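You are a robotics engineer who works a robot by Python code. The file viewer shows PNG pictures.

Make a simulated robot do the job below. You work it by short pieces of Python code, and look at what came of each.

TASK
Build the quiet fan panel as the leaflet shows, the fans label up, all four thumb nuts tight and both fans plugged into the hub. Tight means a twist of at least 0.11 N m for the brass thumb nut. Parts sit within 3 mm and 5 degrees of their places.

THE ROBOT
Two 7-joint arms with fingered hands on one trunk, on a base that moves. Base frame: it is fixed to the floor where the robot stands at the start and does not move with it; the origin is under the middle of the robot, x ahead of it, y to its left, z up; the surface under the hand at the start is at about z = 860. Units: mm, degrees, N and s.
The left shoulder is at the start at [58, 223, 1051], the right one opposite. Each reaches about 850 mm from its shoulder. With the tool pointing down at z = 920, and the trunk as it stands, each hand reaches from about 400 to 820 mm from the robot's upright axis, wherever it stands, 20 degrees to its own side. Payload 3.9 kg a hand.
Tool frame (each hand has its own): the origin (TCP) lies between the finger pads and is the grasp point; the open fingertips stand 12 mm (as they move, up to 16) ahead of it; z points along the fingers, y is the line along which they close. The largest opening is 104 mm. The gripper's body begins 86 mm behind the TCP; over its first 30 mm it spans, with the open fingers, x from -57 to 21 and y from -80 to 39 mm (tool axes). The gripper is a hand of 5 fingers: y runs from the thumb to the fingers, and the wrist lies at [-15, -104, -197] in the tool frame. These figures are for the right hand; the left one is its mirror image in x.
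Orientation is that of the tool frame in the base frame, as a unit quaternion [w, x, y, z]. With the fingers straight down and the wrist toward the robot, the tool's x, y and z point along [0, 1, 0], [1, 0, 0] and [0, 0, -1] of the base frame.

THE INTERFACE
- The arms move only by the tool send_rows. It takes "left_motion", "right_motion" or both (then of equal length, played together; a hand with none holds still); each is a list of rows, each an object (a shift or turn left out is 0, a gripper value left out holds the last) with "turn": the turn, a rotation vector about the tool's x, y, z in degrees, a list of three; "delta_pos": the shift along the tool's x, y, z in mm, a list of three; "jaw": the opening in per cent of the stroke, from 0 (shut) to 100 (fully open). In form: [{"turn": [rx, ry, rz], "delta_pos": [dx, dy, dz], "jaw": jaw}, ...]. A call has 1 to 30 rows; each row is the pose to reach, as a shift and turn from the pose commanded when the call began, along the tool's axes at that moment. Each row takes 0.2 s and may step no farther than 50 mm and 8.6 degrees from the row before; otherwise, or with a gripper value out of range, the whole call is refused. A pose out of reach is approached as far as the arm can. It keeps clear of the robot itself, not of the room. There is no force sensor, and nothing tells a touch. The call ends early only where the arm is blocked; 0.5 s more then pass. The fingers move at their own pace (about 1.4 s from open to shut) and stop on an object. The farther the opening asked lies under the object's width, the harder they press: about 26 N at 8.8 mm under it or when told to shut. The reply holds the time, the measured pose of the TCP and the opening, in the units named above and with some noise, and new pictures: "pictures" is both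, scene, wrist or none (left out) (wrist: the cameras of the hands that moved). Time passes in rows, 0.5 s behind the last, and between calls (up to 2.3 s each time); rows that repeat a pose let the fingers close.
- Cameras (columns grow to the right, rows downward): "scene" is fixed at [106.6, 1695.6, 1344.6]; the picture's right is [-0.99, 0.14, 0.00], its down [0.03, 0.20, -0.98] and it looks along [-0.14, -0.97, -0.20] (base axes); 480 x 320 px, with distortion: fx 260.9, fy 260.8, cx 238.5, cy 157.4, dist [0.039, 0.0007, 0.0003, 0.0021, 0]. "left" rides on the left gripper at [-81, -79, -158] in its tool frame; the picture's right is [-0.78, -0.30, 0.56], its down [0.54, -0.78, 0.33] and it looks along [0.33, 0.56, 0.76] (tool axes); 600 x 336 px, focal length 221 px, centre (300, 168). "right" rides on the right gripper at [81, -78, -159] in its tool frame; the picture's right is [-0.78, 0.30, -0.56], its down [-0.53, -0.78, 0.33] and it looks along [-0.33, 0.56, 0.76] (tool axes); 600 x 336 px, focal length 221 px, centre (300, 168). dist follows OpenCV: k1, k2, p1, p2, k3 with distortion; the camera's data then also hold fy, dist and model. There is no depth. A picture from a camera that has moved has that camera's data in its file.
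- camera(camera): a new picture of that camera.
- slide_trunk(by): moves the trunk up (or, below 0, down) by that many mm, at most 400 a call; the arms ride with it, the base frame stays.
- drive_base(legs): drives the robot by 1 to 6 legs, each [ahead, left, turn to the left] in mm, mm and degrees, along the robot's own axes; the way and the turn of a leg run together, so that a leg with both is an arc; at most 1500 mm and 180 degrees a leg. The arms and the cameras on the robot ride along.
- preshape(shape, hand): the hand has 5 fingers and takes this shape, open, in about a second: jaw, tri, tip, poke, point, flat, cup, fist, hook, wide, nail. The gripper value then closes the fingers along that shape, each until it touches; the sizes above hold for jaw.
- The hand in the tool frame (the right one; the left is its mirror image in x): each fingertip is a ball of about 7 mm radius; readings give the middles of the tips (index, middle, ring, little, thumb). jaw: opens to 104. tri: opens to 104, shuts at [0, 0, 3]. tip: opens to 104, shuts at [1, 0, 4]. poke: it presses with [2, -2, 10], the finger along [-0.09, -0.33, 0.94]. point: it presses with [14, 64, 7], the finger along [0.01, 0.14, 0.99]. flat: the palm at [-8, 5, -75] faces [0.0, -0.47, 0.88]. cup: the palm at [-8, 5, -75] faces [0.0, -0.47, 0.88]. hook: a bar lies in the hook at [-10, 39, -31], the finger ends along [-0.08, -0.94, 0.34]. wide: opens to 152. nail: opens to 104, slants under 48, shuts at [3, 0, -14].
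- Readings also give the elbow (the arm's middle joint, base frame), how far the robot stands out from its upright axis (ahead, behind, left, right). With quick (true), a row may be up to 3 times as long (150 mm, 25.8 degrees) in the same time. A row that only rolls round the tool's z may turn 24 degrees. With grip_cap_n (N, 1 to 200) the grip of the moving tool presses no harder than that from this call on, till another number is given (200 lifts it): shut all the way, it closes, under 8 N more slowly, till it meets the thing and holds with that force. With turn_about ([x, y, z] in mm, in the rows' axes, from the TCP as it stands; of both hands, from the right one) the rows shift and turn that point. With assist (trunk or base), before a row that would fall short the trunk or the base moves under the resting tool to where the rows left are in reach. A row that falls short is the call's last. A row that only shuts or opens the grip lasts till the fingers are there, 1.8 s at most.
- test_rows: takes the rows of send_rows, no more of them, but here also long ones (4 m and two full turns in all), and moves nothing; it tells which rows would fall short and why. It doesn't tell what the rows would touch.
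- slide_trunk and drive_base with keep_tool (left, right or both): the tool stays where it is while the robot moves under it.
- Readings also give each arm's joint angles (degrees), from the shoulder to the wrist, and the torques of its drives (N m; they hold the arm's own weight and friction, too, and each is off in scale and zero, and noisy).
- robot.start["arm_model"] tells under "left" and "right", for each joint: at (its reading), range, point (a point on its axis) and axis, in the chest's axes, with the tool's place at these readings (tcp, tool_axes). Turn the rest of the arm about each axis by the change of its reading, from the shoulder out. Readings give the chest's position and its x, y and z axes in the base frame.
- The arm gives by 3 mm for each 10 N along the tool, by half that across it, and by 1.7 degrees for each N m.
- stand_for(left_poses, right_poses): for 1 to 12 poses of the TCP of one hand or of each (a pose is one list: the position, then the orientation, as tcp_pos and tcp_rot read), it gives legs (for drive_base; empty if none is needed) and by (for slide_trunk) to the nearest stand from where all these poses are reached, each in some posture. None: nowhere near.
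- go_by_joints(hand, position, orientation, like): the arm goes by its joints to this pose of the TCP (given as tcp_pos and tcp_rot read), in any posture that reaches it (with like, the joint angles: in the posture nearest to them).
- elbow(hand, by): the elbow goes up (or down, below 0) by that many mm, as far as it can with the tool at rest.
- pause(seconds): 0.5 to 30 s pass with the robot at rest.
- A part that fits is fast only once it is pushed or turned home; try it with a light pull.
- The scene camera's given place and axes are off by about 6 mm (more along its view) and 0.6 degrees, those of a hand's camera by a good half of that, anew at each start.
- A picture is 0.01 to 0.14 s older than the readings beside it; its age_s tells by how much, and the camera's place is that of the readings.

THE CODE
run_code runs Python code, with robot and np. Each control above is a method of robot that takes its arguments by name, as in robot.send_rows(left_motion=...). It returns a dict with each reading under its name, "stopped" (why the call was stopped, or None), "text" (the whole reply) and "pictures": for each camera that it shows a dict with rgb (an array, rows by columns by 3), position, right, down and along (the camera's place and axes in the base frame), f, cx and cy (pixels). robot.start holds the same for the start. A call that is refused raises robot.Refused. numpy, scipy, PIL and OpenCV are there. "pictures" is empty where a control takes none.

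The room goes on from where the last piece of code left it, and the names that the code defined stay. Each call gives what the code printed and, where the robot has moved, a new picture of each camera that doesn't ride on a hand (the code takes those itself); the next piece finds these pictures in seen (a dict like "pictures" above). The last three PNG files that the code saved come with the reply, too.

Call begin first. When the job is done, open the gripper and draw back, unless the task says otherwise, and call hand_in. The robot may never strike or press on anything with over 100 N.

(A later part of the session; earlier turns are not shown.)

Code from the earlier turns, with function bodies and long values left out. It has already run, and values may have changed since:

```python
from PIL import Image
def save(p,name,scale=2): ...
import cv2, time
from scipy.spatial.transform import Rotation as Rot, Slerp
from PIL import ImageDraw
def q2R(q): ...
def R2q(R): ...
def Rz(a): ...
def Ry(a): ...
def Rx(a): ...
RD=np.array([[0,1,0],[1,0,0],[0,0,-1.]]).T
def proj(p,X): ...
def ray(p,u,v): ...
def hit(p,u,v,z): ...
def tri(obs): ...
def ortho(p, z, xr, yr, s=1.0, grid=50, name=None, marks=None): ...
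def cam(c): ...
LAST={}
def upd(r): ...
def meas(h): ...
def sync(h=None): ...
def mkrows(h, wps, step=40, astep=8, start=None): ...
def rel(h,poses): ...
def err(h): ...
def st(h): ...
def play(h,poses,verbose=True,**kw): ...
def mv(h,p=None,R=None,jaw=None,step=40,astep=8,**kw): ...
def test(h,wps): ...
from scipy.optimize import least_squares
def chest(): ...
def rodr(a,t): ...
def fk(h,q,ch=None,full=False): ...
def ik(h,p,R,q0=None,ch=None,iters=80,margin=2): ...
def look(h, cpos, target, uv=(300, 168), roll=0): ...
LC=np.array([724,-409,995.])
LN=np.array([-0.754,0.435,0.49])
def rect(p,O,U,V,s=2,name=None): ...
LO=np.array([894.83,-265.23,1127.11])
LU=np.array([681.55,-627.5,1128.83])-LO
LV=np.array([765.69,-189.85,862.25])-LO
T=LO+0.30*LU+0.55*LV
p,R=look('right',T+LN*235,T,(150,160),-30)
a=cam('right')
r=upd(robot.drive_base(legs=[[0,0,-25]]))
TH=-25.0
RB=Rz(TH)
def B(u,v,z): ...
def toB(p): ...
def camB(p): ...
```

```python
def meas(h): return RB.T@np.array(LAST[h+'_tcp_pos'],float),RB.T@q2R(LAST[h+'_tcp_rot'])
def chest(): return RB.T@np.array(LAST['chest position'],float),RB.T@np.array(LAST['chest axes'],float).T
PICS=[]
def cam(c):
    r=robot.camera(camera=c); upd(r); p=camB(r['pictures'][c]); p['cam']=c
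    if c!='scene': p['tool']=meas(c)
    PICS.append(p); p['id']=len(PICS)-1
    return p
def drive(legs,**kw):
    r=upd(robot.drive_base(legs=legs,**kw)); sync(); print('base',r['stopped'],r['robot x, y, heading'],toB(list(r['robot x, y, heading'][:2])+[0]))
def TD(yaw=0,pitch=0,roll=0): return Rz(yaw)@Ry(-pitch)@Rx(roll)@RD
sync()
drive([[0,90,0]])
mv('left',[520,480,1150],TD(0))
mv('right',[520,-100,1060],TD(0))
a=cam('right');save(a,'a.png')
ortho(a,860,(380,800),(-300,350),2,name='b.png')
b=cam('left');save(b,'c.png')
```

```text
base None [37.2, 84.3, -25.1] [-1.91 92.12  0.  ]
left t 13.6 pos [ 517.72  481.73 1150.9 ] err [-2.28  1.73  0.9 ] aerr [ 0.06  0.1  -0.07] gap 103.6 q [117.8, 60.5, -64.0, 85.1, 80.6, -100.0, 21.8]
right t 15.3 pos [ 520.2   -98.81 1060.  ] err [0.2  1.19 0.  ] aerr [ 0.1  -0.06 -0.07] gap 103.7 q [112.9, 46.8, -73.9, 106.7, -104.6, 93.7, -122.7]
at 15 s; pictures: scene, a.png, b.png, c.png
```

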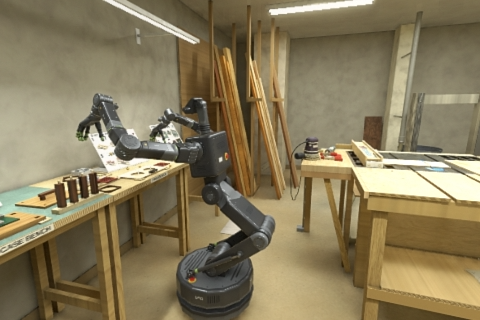

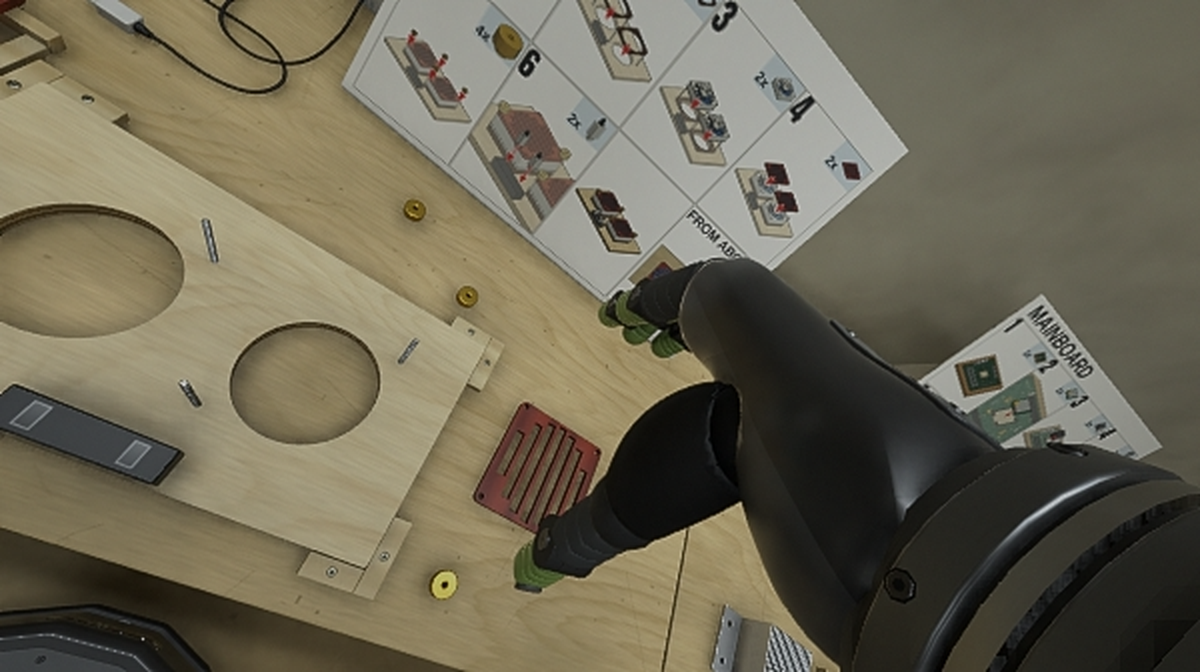

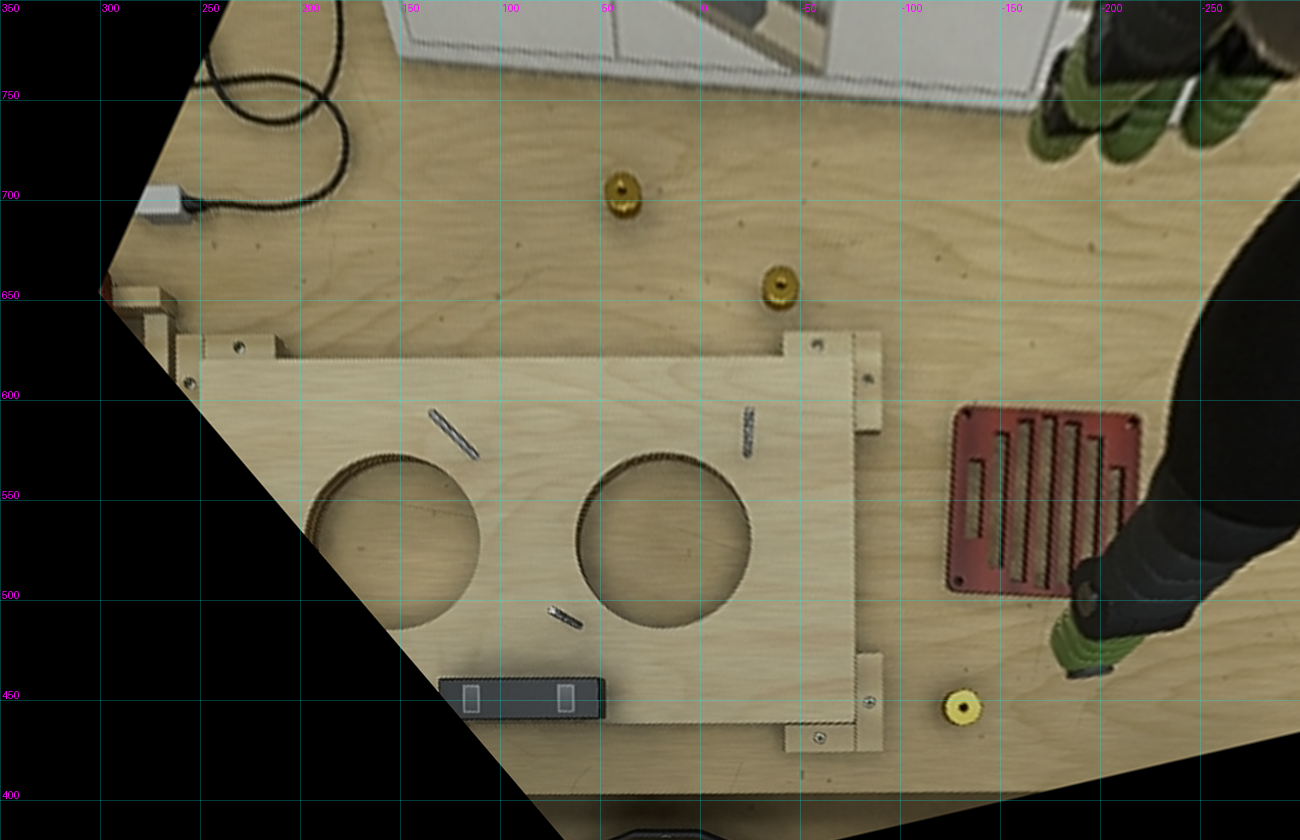

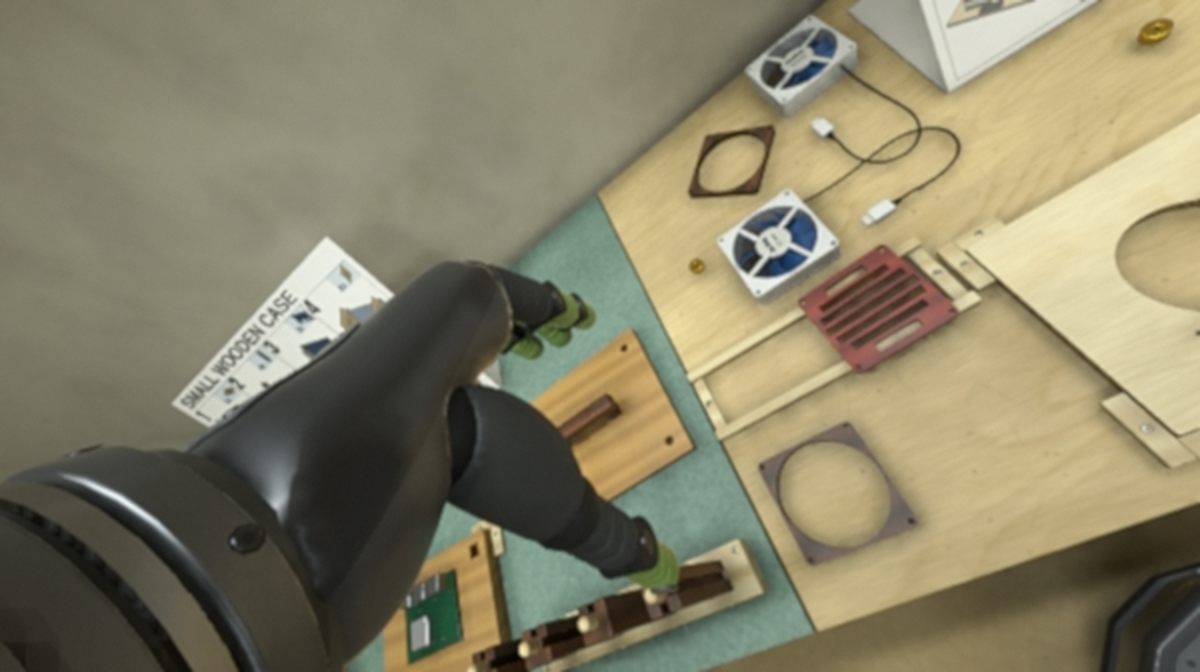

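```python
V=[]
for (p,R) in [([560,-70,970],TD(0)),([560,80,970],TD(0)),([600,80,970],TD(45))]:
    print(ik('right',np.array(p,float),R))
    mv('right',p,R); a=cam('right'); V.append(a); save(a,'v%d.png'%len(V)); print(a['id'])
```

```text
(array([ 106.73,   42.68,  -83.9 ,  104.02, -113.31,   82.12, -118.25]), np.float64(0.014740677371736186))
right t 16.4 pos [559.58 -68.97 969.5 ] err [-0.42  1.03 -0.5 ] aerr [ 0.   -0.   -0.07] gap 103.7 q [103.5, 42.3, -79.4, 104.7, -115.2, 85.0, -118.7]
2
(array([ 108.85,   19.06,  -86.78,   93.56, -115.01,   85.97, -105.41]), np.float64(0.02449388663095326))
right t 17.7 pos [559.16  81.22 969.6 ] err [-0.84  1.22 -0.4 ] aerr [-0.16 -0.04 -0.16] gap 103.7 q [105.1, 18.6, -81.7, 94.0, -118.4, 90.0, -106.8]
3
(array([ 102.17,   23.  ,  -78.79,   79.47,  -96.25,   66.93, -167.4 ]), np.float64(0.07819454475209045))
right t 19.5 pos [600.03  80.2  967.3 ] err [ 0.03  0.2  -2.7 ] aerr [-0.15 -0.21 -0.21] gap 103.7 q [100.1, 22.1, -75.4, 79.5, -99.2, 69.3, -167.2]
4
at 19 s; pictures: scene, v1.png, v2.png, v3.png
```

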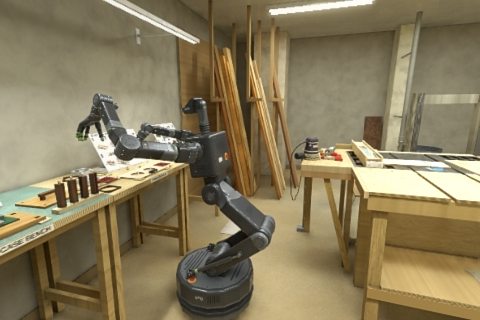

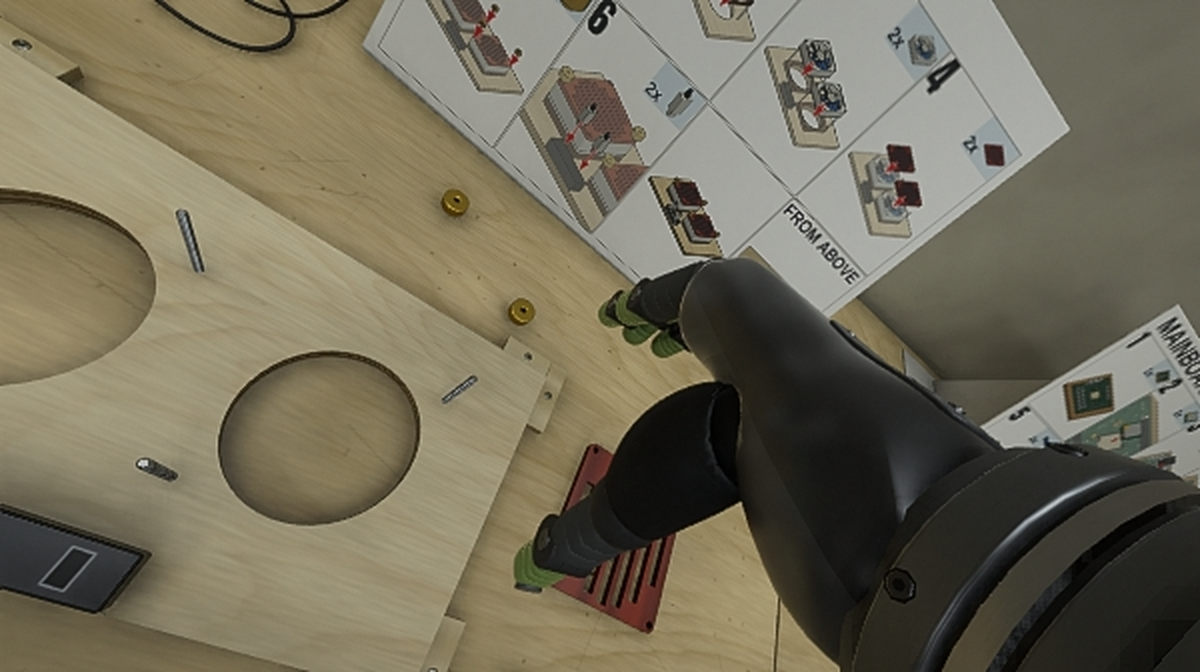

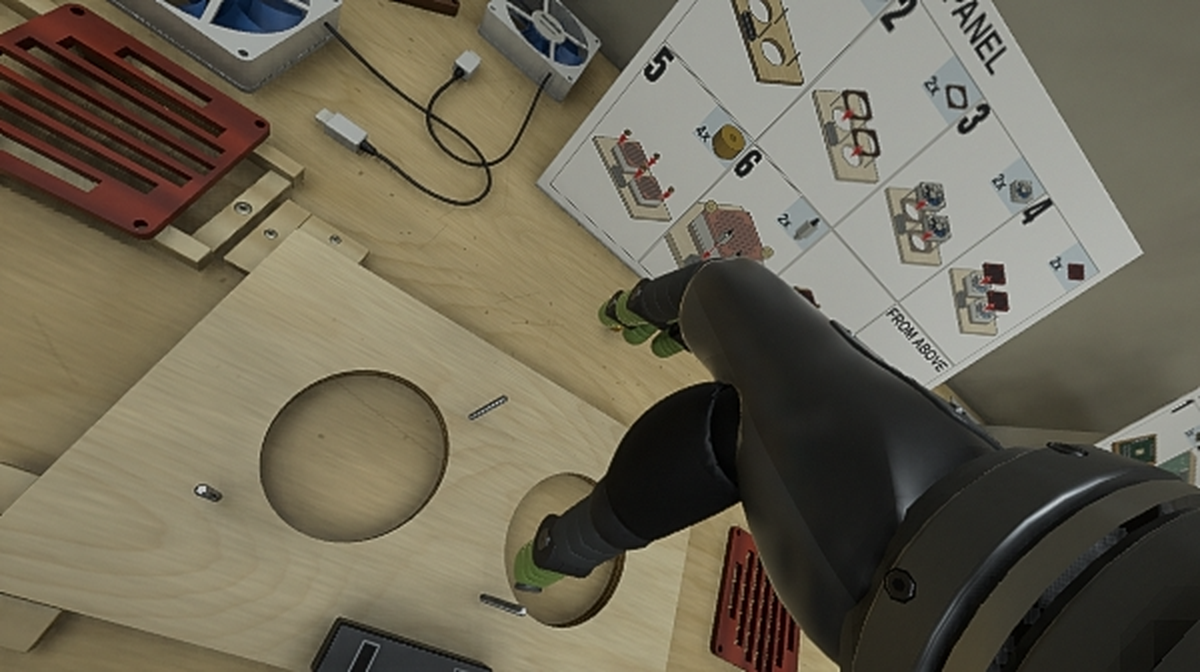

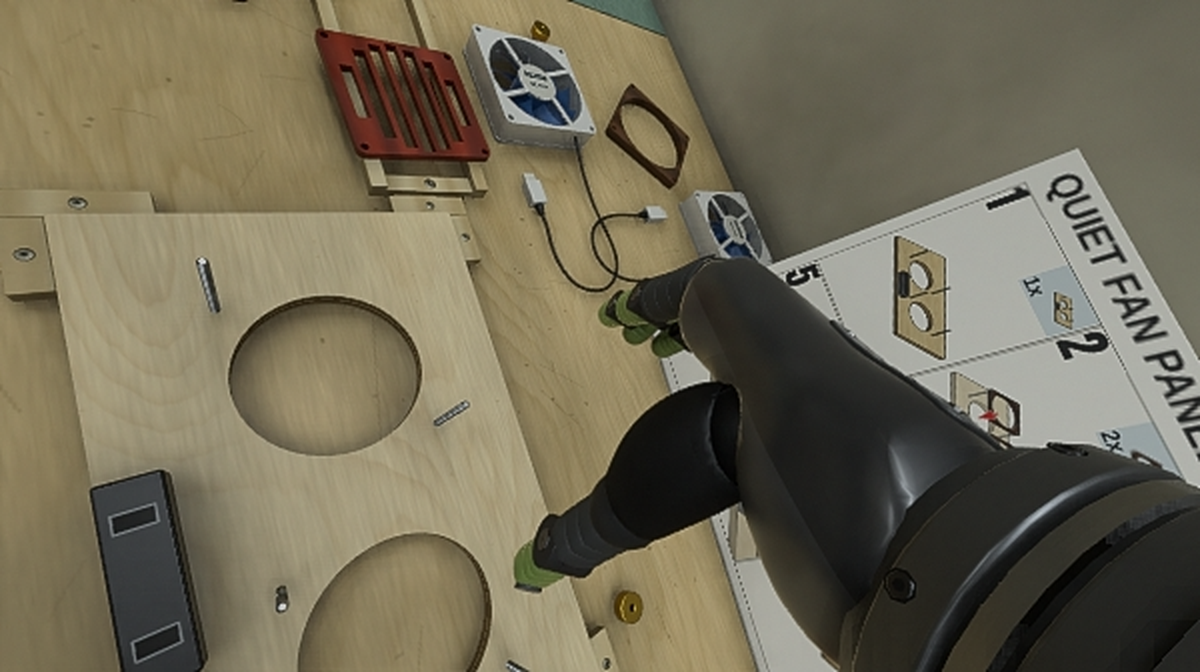

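```python
for (p,R) in [([600,0,970],TD(45)),([560,0,980],TD(-45)),([560,-50,980],TD(-90)),([600,40,960],TD(0,25)),([560,-10,960],TD(0,0,-25)),([560,20,1030],TD(-20))]:
    q,e=ik('right',np.array(p,float),R); print(q,e)
    if e>2: continue
    mv('right',p,R); robot.pause(seconds=0.5); a=cam('right'); V.append(a); print(a['id'])
def sheet(ims,cols,name):
    w=max(i.width for i in ims);hh=max(i.height for i in ims)
    S=Image.new('RGB',(w*cols,hh*((len(ims)+cols-1)//cols)))
    for k,i in enumerate(ims): S.paste(i,((k%cols)*w,(k//cols)*hh))
    S.save(name)
sheet([Image.fromarray(a['rgb']) for a in V[3:]],2,'a.png')
sheet([ortho(a,862,(400,720),(-140,300),1.1) for a in V],3,'b.png')
```

```text
[ 107.03   34.92  -86.55   86.15  -89.99   62.01 -170.  ] 9.112273597472464
[ 111.21   18.41  -88.73   88.93 -112.61  109.88  -71.83] 0.12642715083313655
right t 22.3 pos [560.21   0.17 978.6 ] err [ 0.21  0.17 -1.4 ] aerr [ 0.   -0.   -0.19] gap 103.7 q [114.6, 18.2, -93.1, 89.0, -109.1, 107.1, -70.4]
5
[ 125.13   10.4  -115.39   70.79  -81.43  110.58  -40.77] 0.04680523892955059
right t 24.5 pos [560.27 -50.11 980.  ] err [ 0.27 -0.11  0.  ] aerr [-0.09 -0.14  0.04] gap 103.7 q [126.1, 9.9, -116.5, 71.0, -80.4, 109.9, -40.5]
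6
[ 127.22   22.16 -120.28  108.31 -137.04   65.51  -74.36] 0.059962193078470845
right t 27.8 pos [600.17  39.66 958.3 ] err [ 0.17 -0.34 -1.7 ] aerr [-0.41 -0.1   0.14] gap 103.7 q [130.6, 19.7, -124.7, 108.3, -136.1, 63.1, -71.0]
7
[ 132.66   13.86 -121.55   95.42 -100.86   77.58 -109.46] 0.0413248779843315
right t 29.8 pos [558.3   -9.44 958.6 ] err [-1.7   0.56 -1.4 ] aerr [0.07 0.01 0.07] gap 103.7 q [134.1, 12.8, -123.7, 96.2, -99.6, 75.7, -108.3]
8
[ 133.66   19.29 -110.54   91.55  -93.74   80.77  -90.7 ] 0.018253700881158134
right t 31.6 pos [ 560.58   21.64 1028.9 ] err [ 0.58  1.64 -1.1 ] aerr [-0.23 -0.25 -0.08] gap 103.7 q [137.4, 17.9, -115.2, 92.2, -90.6, 77.2, -90.0]
9
at 32 s; pictures: scene, a.png, b.png
```

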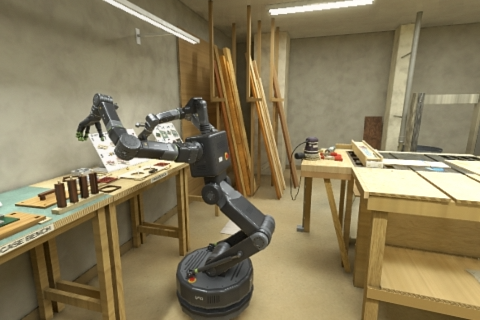

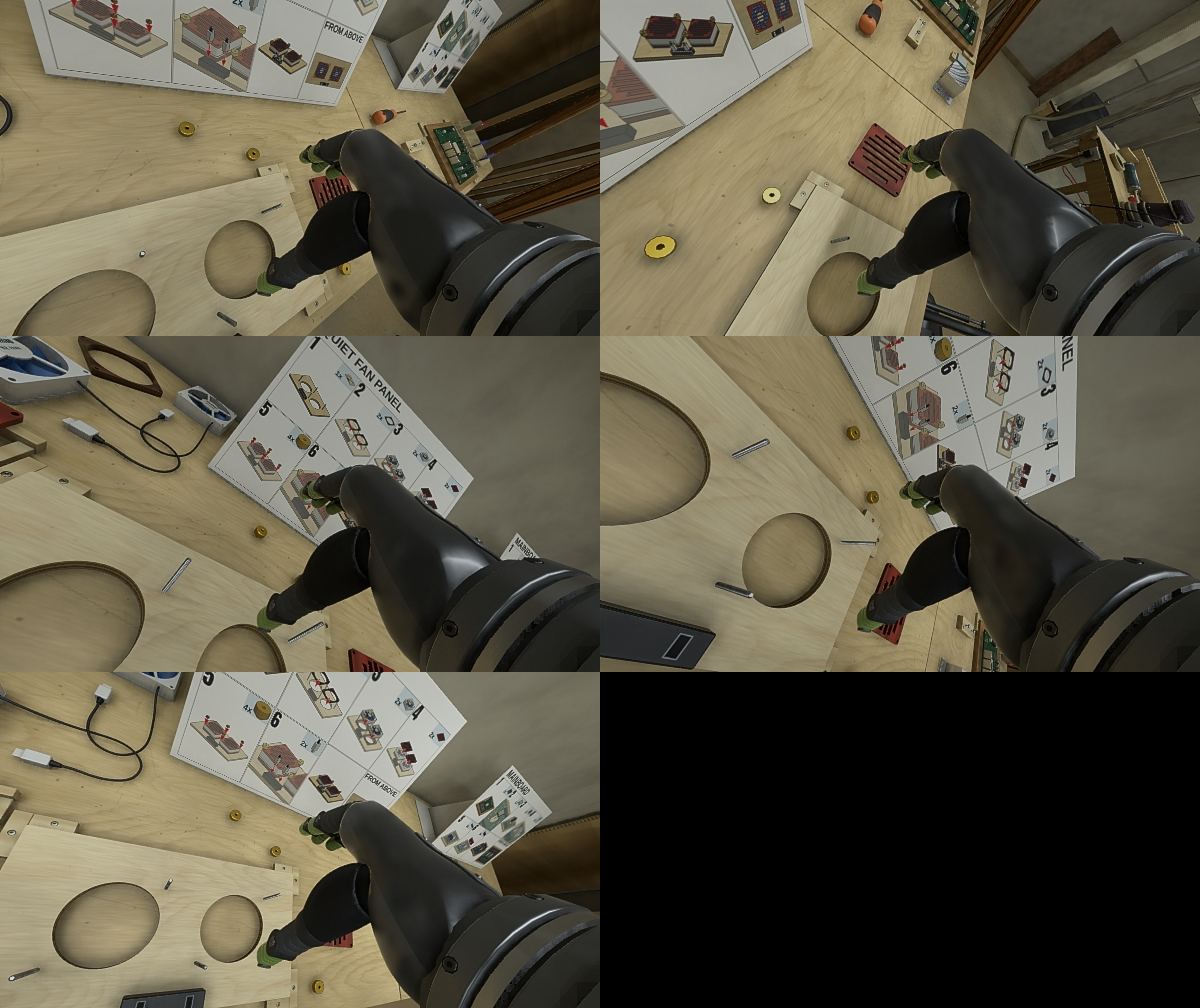

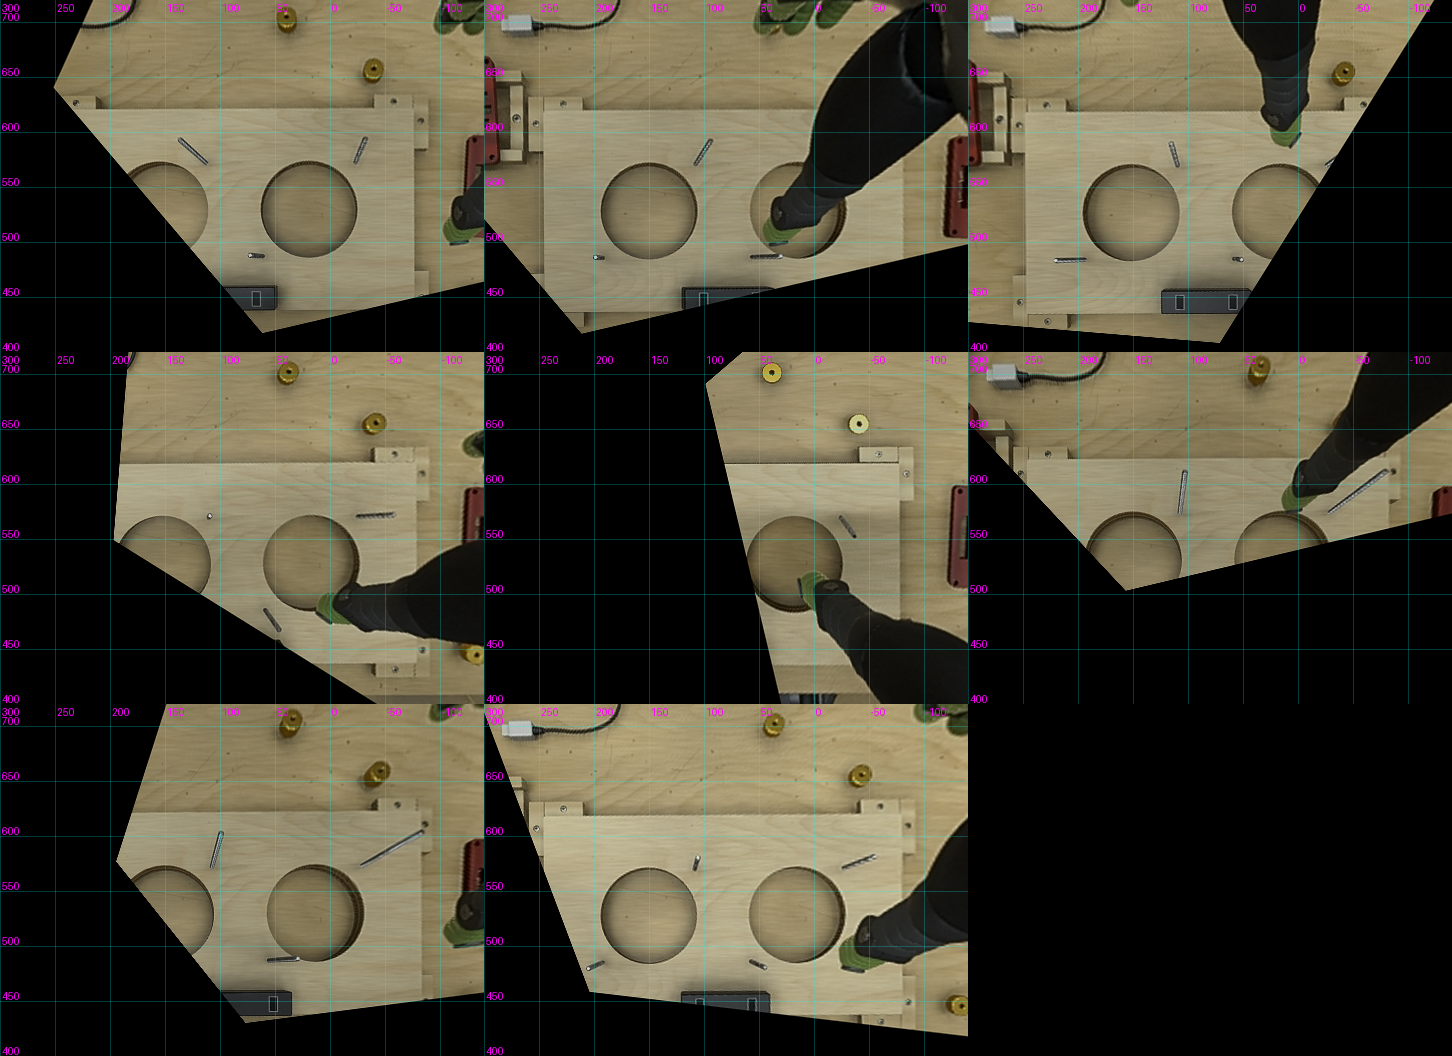

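```python
CAL={'right':np.zeros(7),'left':np.zeros(7)}
def Rcam(p): 
    M=np.stack([p['right'],p['down'],p['along']],1);u,s,vt=np.linalg.svd(M);return u@vt
def corr(p,c=None,dv=None):
    raw=p.get('raw',p)
    c=CAL[raw['cam']] if c is None else c
    R0=Rcam(raw); R=R0@Rot.from_rotvec(np.radians(c[3:6])).as_matrix(); pos=raw['position']+R0@c[:3]
    if dv is not None:
        pos=pos+dv[:3]; R=Rot.from_rotvec(np.radians(dv[3:])).as_matrix()@R
    q=dict(raw); q.update(position=pos,right=R[:,0],down=R[:,1],along=R[:,2],f=raw['f']+c[6],raw=raw); return q
def handmask(h):
    m=np.ones((336,600),np.uint8)
    poly=np.array([(292,155),(305,138),(350,122),(385,124),(500,215),(600,235),(600,336),(412,336),(365,262),(290,297),(250,302),(250,270),(295,235),(315,200),(340,186),(310,180)])
    if h=='left': poly[:,0]=600-poly[:,0]
    cv2.fillPoly(m,[poly.astype(np.int32)],0); return m
HM={h:handmask(h) for h in('left','right')}
def patch(p,X,e1,e2,n,s):
    g=(np.arange(-n,n+1))*s
    P=X+g[None,:,None]*e1+g[:,None,None]*e2
    if (((P-p['position'])@p['along'])<20).any(): return None
    uv=proj(p,P).astype(np.float32)-0.5
    if uv.min()<1 or uv[...,0].max()>598 or uv[...,1].max()>334: return None
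    if HM[p['cam']][uv[...,1].astype(int),uv[...,0].astype(int)].min()==0: return None
    gray=p['raw'].setdefault('gray',cv2.cvtColor(p['rgb'],cv2.COLOR_RGB2GRAY).astype(np.float32))
    return cv2.GaussianBlur(cv2.remap(gray,uv[...,0],uv[...,1],cv2.INTER_CUBIC),(0,0),1.2)
def match(views,feats,n=14,sr=10,s=0.7,thr=0.85):
    obs=[]
    for k,(X,e1,e2) in enumerate(feats):
        nrm=np.cross(e1,e2)
        cand=[]
        for i,p in enumerate(views):
            big=patch(p,X,e1,e2,n+sr,s)
            if big is None: continue
            d=X-p['position'];dist=np.linalg.norm(d)
            cs=abs(d@nrm)/dist
            if cs<0.5: continue
            cand.append((cs/(d@p['along']),i,big))
        if len(cand)<3: continue
        cand.sort(key=lambda t:-t[0]); ref=cand[0][2][sr:-sr,sr:-sr]
        o=[(k,cand[0][1],proj(views[cand[0][1]],X))]
        for _,i,big in cand[1:]:
            r=cv2.matchTemplate(big,ref,cv2.TM_CCOEFF_NORMED); _,mx,_,(x,y)=cv2.minMaxLoc(r)
            if mx<thr or min(x,y)==0 or max(x,y)==2*sr: continue
            dx=0.5*(r[y,x-1]-r[y,x+1])/(r[y,x-1]-2*r[y,x]+r[y,x+1]);dy=0.5*(r[y-1,x]-r[y+1,x])/(r[y-1,x]-2*r[y,x]+r[y+1,x])
            o.append((k,i,proj(views[i],X+(x+dx-sr)*s*e1+(y+dy-sr)*s*e2)))
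        if len(o)>=3: obs+=o
    return obs
ex,ey=np.array([1.,0,0]),np.array([0,1.,0])
feats=[]
for u,v,z in [(626,229,866),(608,254,866),(627,-58,866),(610,-84,866),(449,-84,866),(431,-59,866),(446,253,866),(429,228,866),(702,39,868),(655,-39,868),(446,-130,868),(449,67,885),(449,111,885),(613,272,868)]:
    feats.append((np.array([u,v,z],float),ex,ey))
lo,lu,lv=toB(LO),toB(LU),toB(LV)
allv=[PICS[0]]+V
im=np.array(rect(corr(PICS[0]),lo,lu,lv,1.0).convert('L'))
for x,y in cv2.goodFeaturesToTrack(cv2.GaussianBlur(im,(0,0),1.5),70,0.02,14,blockSize=9)[:,0]:
    feats.append((lo+lu*x/im.shape[1]+lv*y/im.shape[0],lu/np.linalg.norm(lu),lv/np.linalg.norm(lv)))
from scipy.sparse import lil_matrix
def BA(raws,feats,obs,c0,fixpts=False):
    ks=sorted({o[0] for o in obs}); ki={k:i for i,k in enumerate(ks)}
    nv=len(raws); K=np.array([ki[o[0]] for o in obs]);I=np.array([o[1] for o in obs]);UV=np.array([o[2] for o in obs])
    X0=np.array([feats[k][0] for k in ks])
    def res(x):
        c=x[:7];dv=x[7:7+6*nv].reshape(nv,6);X=X0 if fixpts else x[7+6*nv:].reshape(-1,3)
        r=np.zeros_like(UV)
        for i in range(nv):
            m=I==i
            if m.any(): r[m]=proj(corr(raws[i],c,dv[i]),X[K[m]])-UV[m]
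        return np.r_[r.ravel()/0.25,(dv/np.array([.3,.3,.3,.05,.05,.05])).ravel(),c/np.array([4,4,4,.5,.5,.5,1.])]
    x0=np.r_[c0,np.zeros(6*nv),[] if fixpts else X0.ravel()]
    s=least_squares(res,x0,loss='soft_l1',x_scale='jac',max_nfev=25)
    r=s.fun[:2*len(obs)]*0.25
    cov=np.linalg.inv(s.jac.T@s.jac)
    print('n',len(obs),'med',np.median(abs(r)),'c',s.x[:7],'sd',np.sqrt(np.diag(cov))[:7])
    dv=s.x[7:7+6*nv].reshape(nv,6)
    if not fixpts:
        for k,X in zip(ks,s.x[7+6*nv:].reshape(-1,3)): feats[k]=(X,)+feats[k][1:]
    return s.x[:7],dv,ks
dv=np.zeros((len(allv),6))
for it in range(2):
    views=[corr(p,None,d) for p,d in zip(allv,dv)]
    obs=match(views,feats,sr=10 if it==0 else 5)
    CAL['right'],dv,ks=BA(allv,feats,obs,CAL['right'])
print(dv)
for k in ks:
    if k<14: print(k,feats[k][0],sum(o[0]==k for o in obs))
```

```text
n 274 med 0.022234166636629027 c [ 2.85 -2.08 -0.09 -0.25 -0.14 -0.08 -0.25] sd [1.   0.7  1.12 0.13 0.11 0.12 0.6 ]
n 292 med 0.019813136527361053 c [ 2.85 -2.22 -0.09 -0.27 -0.13 -0.09 -0.33] sd [0.94 0.67 1.11 0.12 0.11 0.12 0.58]
[[ 0.25  0.27  0.02  0.02 -0.03  0.04]
 [-0.61 -0.24  0.11 -0.05  0.   -0.05]
 [ 0.01  0.07 -0.02 -0.04  0.01  0.07]
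 [ 0.21 -0.16  0.01 -0.02 -0.03 -0.02]
 [ 0.12 -0.61  0.06 -0.03 -0.02 -0.03]
 [-0.11  0.04 -0.09  0.01  0.02 -0.  ]
 [-0.02  0.74 -0.1   0.08  0.02  0.05]
 [-0.42 -0.02 -0.02 -0.01  0.01 -0.03]
 [ 0.17  0.02  0.03  0.07 -0.02  0.02]]
0 [626.31 228.33 867.98] 4
at 32 s; pictures: none, as the robot has not moved
```

```python
for i in range(6):
    r=upd(robot.pause(seconds=0.5)); a=robot.camera(camera='right'); print(r['time_s'],r['right_tcp_pos'],r['right_tcp_rot'],a['pictures']['right']['position'],[k for k in a.keys()] if i==0 else '')
for k in range(14):
    X,e1,e2=feats[k]
    print(k,[int(patch(p,X,e1,e2,16,0.7) is not None) for p in views])
sheet([ortho(a,868,(400,720),(-140,300),1.1) for a in views],3,'b.png')
```

```text
32.6 [517.0, -217.5, 1028.4] [0.002, 0.923, 0.384, 0.0] [ 517.8 -103.7 1187.4] ['stopped', 'text', 'taken', 'pictures']
33.1 [517.1, -217.5, 1028.4] [0.002, 0.923, 0.384, 0.0] [ 517.9 -103.6 1187.4] 
33.6 [517.1, -217.4, 1028.4] [0.002, 0.923, 0.384, 0.0] [ 517.9 -103.6 1187.4] 
34.2 [517.1, -217.5, 1028.4] [0.002, 0.923, 0.384, 0.0] [ 517.9 -103.6 1187.4] 
34.7 [517.1, -217.5, 1028.4] [0.002, 0.923, 0.384, 0.0] [ 517.9 -103.6 1187.4] 
35.2 [517.1, -217.5, 1028.4] [0.002, 0.923, 0.384, 0.0] [ 517.9 -103.6 1187.4] 
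0 [1, 0, 1, 1, 0, 0, 1, 0, 1]
1 [0, 0, 1, 1, 0, 0, 0, 0, 0]
2 [1, 1, 0, 0, 1, 1, 0, 1, 1]
3 [1, 1, 0, 0, 1, 1, 0, 1, 1]
4 [1, 0, 0, 0, 0, 0, 0, 0, 1]
5 [1, 0, 0, 0, 1, 0, 0, 0, 0]
6 [0, 0, 0, 1, 0, 0, 0, 0, 0]
7 [0, 0, 0, 0, 0, 0, 0, 0, 0]
8 [1, 1, 0, 0, 1, 1, 1, 1, 1]
9 [1, 1, 0, 1, 1, 1, 0, 1, 1]
10 [1, 0, 0, 0, 0, 0, 0, 0, 1]
11 [1, 0, 0, 0, 0, 0, 0, 0, 0]
12 [0, 0, 0, 1, 0, 0, 0, 0, 0]
13 [0, 0, 1, 1, 0, 0, 0, 0, 0]
at 35 s; pictures: scene, b.png
```

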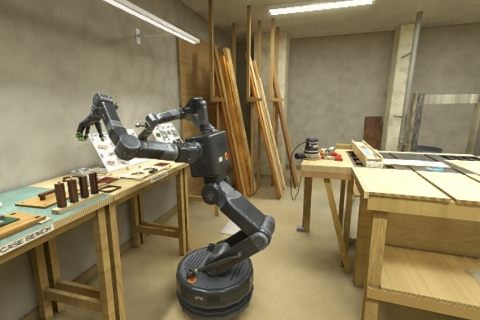

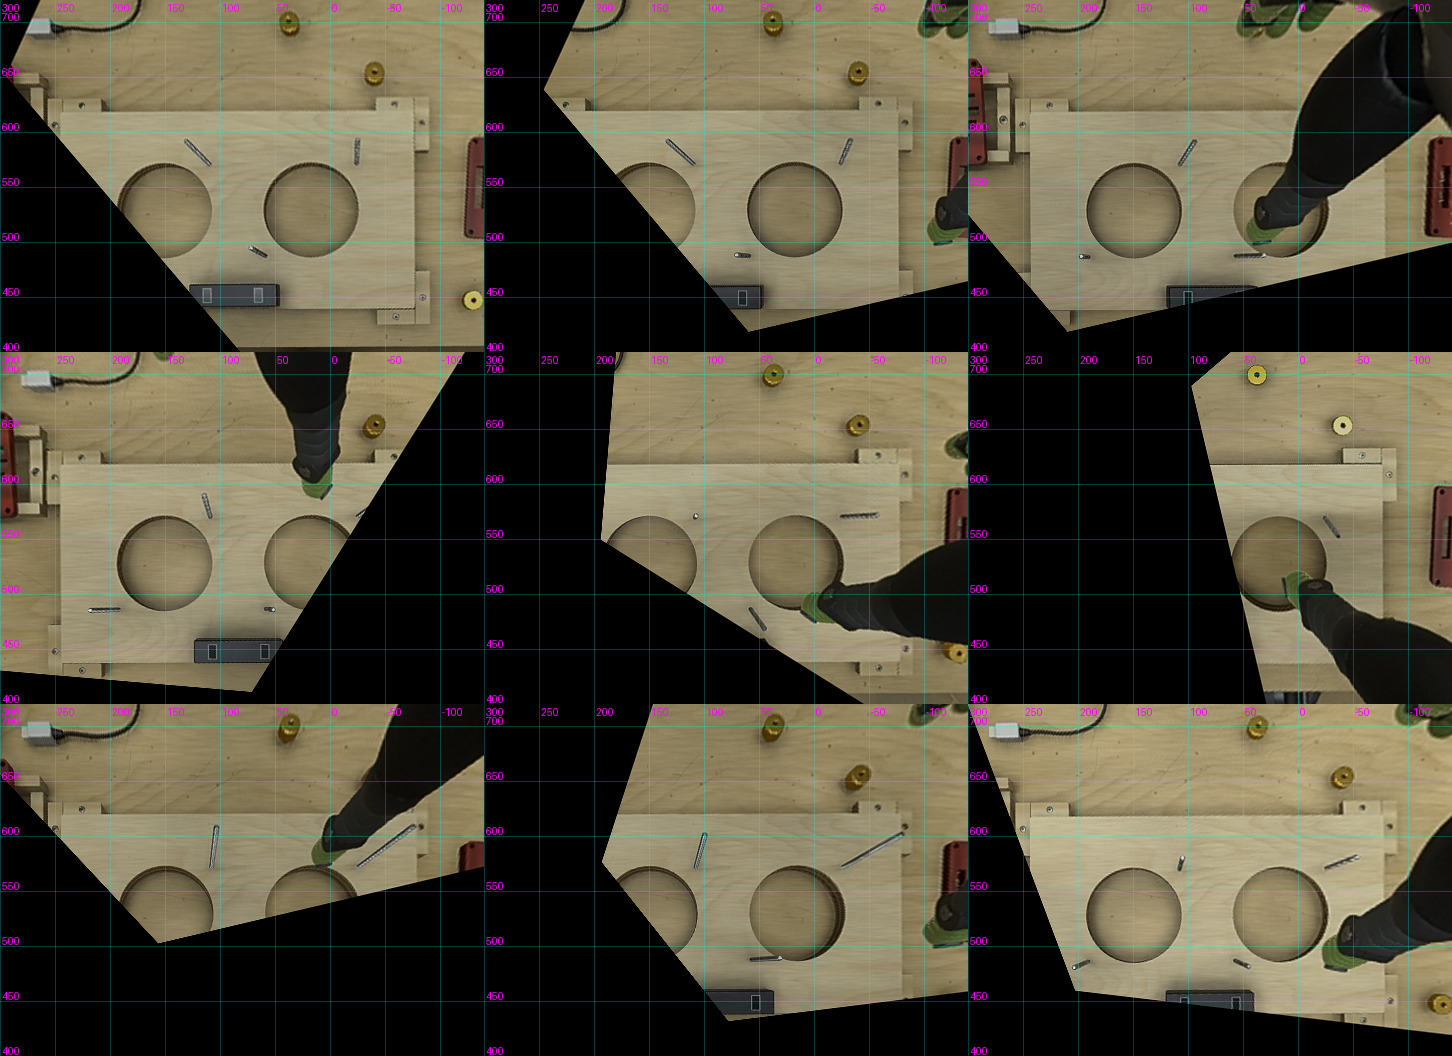

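```python
small=[(np.array(x,float),ex,ey) for x in [(624.5,227,868),(606,251,868),(625,-57.5,868),(608.5,-83,868),(450,-83,868),(432,-58,868),(448,250,868),(431,226,868),(699.5,38,870),(653.5,-39.5,870),(448,-129,870),(611,269,872)]]
leaf=feats[14:]
for it in range(2):
    views=[corr(p,None,d) for p,d in zip(allv,dv)]
    o1=match(views,small,n=7,sr=6,s=0.55,thr=0.7)
    o2=match(views,leaf,sr=4)
    F=small+leaf; obs=o1+[(k+len(small),i,uv) for k,i,uv in o2]
    CAL['right'],dv,ks=BA(allv,F,obs,CAL['right'])
    small,leaf=F[:len(small)],F[len(small):]
print(dv)
for k in ks:
    if k<12: print(k,small[k][0],sum(o[0]==k for o in obs))
views=[corr(p,None,d) for p,d in zip(allv,dv)]
def crop(p,X,r=20,sc=6,marks=None,lab=True):
    u,v=proj(p,X); u0,v0=int(round(u))-r,int(round(v))-r
    im=Image.fromarray(p['rgb']).crop((u0,v0,u0+2*r,v0+2*r)).resize((2*r*sc,2*r*sc),Image.BICUBIC)
    d=ImageDraw.Draw(im)
    for m in (marks if marks is not None else []):
        a,b=(proj(p,m)-[u0,v0])*sc; d.ellipse([a-1.5,b-1.5,a+1.5,b+1.5],fill=(255,0,0))
    if lab: d.text((2,2),'%s %d,%d x%d'%(p.get('id'),u0,v0,sc),fill=(0,0,255))
    return im
def vis(p,X):
    if (X-p['position'])@p['along']<20: return False
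    u,v=proj(p,X); return 3<u<597 and 3<v<333 and HM[p['cam']][int(v),int(u)]>0
ST=np.array([[487,191.5],[570,109],[487.5,58.5],[570,-24]])
ims=[]
for s_ in ST:
    row=[crop(p,np.r_[s_,892],22,5,[np.r_[s_,868],np.r_[s_,915]]) for p in views if vis(p,np.r_[s_,892])][:6]
    ims+=row+[Image.new('RGB',(220,220))]*(6-len(row))
sheet(ims,6,'a.png')
```

```text
n 318 med 0.019653829308992954 c [ 3.41 -2.32 -0.25 -0.27 -0.16 -0.09 -0.28] sd [0.76 0.6  0.88 0.11 0.09 0.12 0.47]
n 318 med 0.019287066779241968 c [ 3.38 -2.33 -0.18 -0.27 -0.16 -0.09 -0.32] sd [0.76 0.6  0.88 0.11 0.09 0.12 0.47]
[[ 0.32  0.22 -0.02  0.03 -0.02  0.04]
 [-0.78 -0.25  0.12 -0.04  0.   -0.04]
 [ 0.    0.12 -0.03 -0.04  0.01  0.05]
 [ 0.31 -0.17  0.04 -0.03 -0.04 -0.01]
 [ 0.12 -0.55  0.1  -0.02 -0.02 -0.03]
 [-0.09  0.02 -0.18  0.    0.01  0.  ]
 [-0.08  0.94 -0.04  0.09  0.02  0.03]
 [-0.75 -0.05  0.01 -0.01  0.01 -0.03]
 [ 0.21  0.06 -0.01  0.08 -0.02  0.01]]
0 [624.4  226.79 868.21] 5
2 [624.87 -56.52 868.33] 6
8 [698.75  37.52 871.21] 7
9 [653.24 -39.38 870.83] 7
at 35 s; pictures: a.png
```

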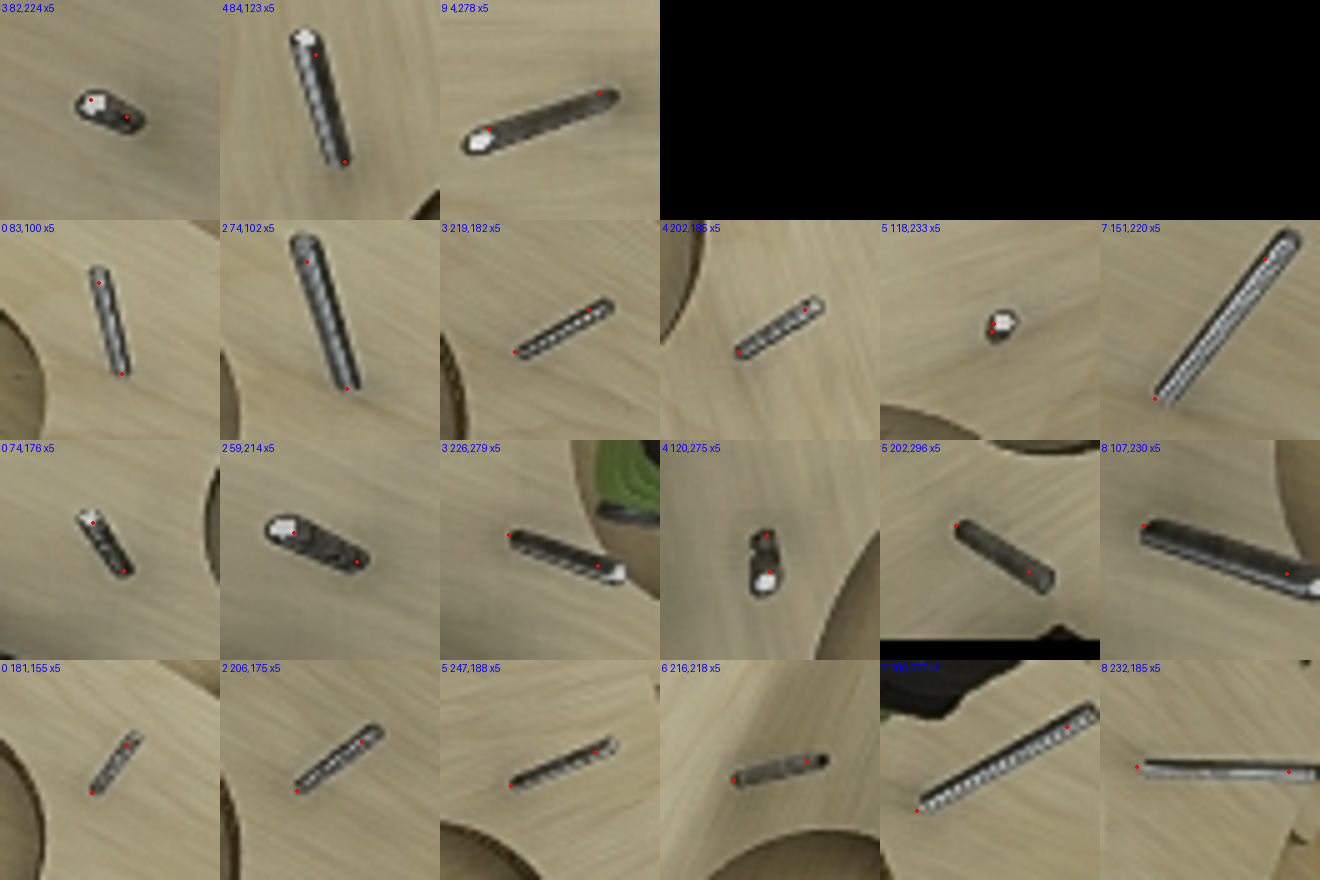

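```python
VW={p['id']:p for p in views}
D={'A':[(3,82,224,93,104,131,120),(4,84,123,85,38,120,156),(9,4,278,40,141,167,97)],
'B':[(0,83,100,98,53,122,149),(2,74,102,83,23,128,163),(3,219,182,166,86,83,132),(4,202,185,155,85,83,132),(5,118,233,123,102,115,111),(7,151,220,190,20,65,176)],
'C':[(0,74,176,89,77,126,130),(2,59,214,63,88,137,121),(3,226,279,177,133,78,99),(4,120,275,105,142,105,100),(5,202,296,164,140,85,90),(8,107,230,218,147,53,93)],
'D':[(0,181,155,135,78,97,129),(2,206,175,154,72,83,125),(5,247,188,171,84,78,123),(6,216,218,162,101,80,118),(7,200,277,212,53,46,144)]}
for k,o in D.items():
    T,r1=tri([(VW[i],u+a/5,v+b/5) for i,u,v,a,b,c,d in o]);F_,r2=tri([(VW[i],u+c/5,v+d/5) for i,u,v,a,b,c,d in o])
    print(k,T,np.abs(r1).max().round(2),F_,np.abs(r2).max().round(2))
_cam=cam
def cam(c):
    p=_cam(c)
    if c=='scene': return p
    q=corr(p); PICS[q['id']]=q; return q
mv('left',[450,620,1150],TD(30))
drive([[30,150,0]])
for (p,R) in [([600,330,990],TD(0)),([780,300,990],TD(0))]:
    print(test('right',[(p,R,None)]))
print(meas('left'))
```

```text
A [486.49 189.63 924.55] 0.49 [486.77 189.67 874.79] 1.24
B [569.47 108.09 922.21] 0.62 [569.74 108.32 871.62] 0.7
C [487.27  58.19 922.32] 0.94 [487.24  57.92 871.61] 0.58
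D [571.95 -16.09 897.35] 56.88 [571.31 -14.04 846.08] 58.57
left t 36.4 pos [ 450.59  623.55 1149.1 ] err [ 0.59  3.55 -0.9 ] aerr [-0.22  0.07 -0.06] gap 103.6 q [120.1, 73.1, -63.5, 86.0, 67.6, -108.5, 31.1]
base None [126.5, 209.6, -25.1] [ 26.07 243.42   0.  ]
every row is in reach
right fingertips at the last pose, as now bent (base frame): [[738.0, 25.0, 987.0], [731.0, 9.0, 986.0], [724.0, -6.0, 990.0], [716.0, -19.0, 1009.0], [629.0, 69.0, 988.0]]
right hand would fall short: row 2 (row 2: the arm is stretched; short by 35.0 mm and 3.0 degrees; no clear posture reaches the last pose from here; it does with the base 100.0 mm ahead and 0.0 to the left; it does with the tool turned by [10.0, -28.0, 0.0] degrees about the base axes; with assist the robot looks for a place from which the rows are in reach)
right fingertips at the last pose, as now bent (base frame): [[888.0, -78.0, 987.0], [882.0, -94.0, 986.0], [875.0, -110.0, 990.0], [866.0, -122.0, 1009.0], [779.0, -34.0, 988.0]]
(array([ 480.02,  775.53, 1149.2 ]), array([[-0.5 ,  0.87, -0.  ],
       [ 0.87,  0.5 , -0.01],
       [-0.  , -0.01, -1.  ]]))
at 38 s; pictures: scene
```

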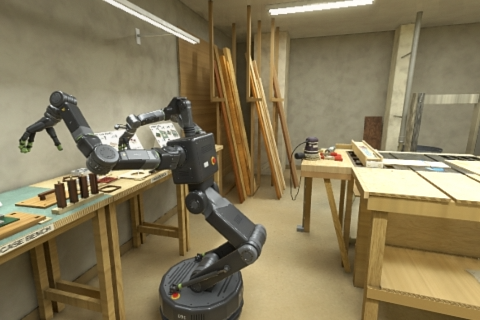

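```python
o=D['D'][:4]
print(tri([(VW[i],u+a/5,v+b/5) for i,u,v,a,b,c,d in o]),tri([(VW[i],u+c/5,v+d/5) for i,u,v,a,b,c,d in o]))
drive([[100,0,0]])
mv('left',[480,775,1150],TD(30))
mv('right',[580,360,1000],TD(0)); s1=cam('right')
mv('right',[800,290,1020],TD(0)); s2=cam('right')
save(s1,'a.png');save(s2,'b.png')
sheet([ortho(s1,865,(400,1000),(120,560),1.5),ortho(s2,865,(400,1000),(120,560),1.5)],2,'c.png')
```

```text
(array([569.94, -23.98, 922.5 ]), [array([-0.26, -0.29]), array([0.08, 0.24]), array([0.19, 0.26]), array([-0.25, -0.35])]) (array([570.26, -24.04, 872.65]), [array([-0.21, -0.12]), array([0.05, 0.25]), array([ 0.08, -0.13]), array([-0.06, -0.06])])
base None [217.9, 162.1, -25.2] [128.98 239.     0.  ]
left t 41.4 pos [ 480.57  775.78 1149.6 ] err [ 0.57  0.78 -0.4 ] aerr [-0.22  0.07 -0.22] gap 103.6 q [121.5, 85.3, -57.5, 100.1, 74.6, -116.2, 32.1]
right t 43.2 pos [578.21 360.76 998.7 ] err [-1.79  0.76 -1.3 ] aerr [-0.1   0.06 -0.16] gap 103.7 q [135.4, -2.2, -104.2, 95.1, -90.8, 75.7, -82.6]
right t 45.0 pos [ 799.93  290.15 1017.7 ] err [-0.07  0.15 -2.3 ] aerr [-0.04  0.16 -0.07] gap 103.7 q [118.2, -2.9, -100.1, 48.1, -96.7, 72.0, -126.4]
at 45 s; pictures: scene, a.png, b.png, c.png
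```

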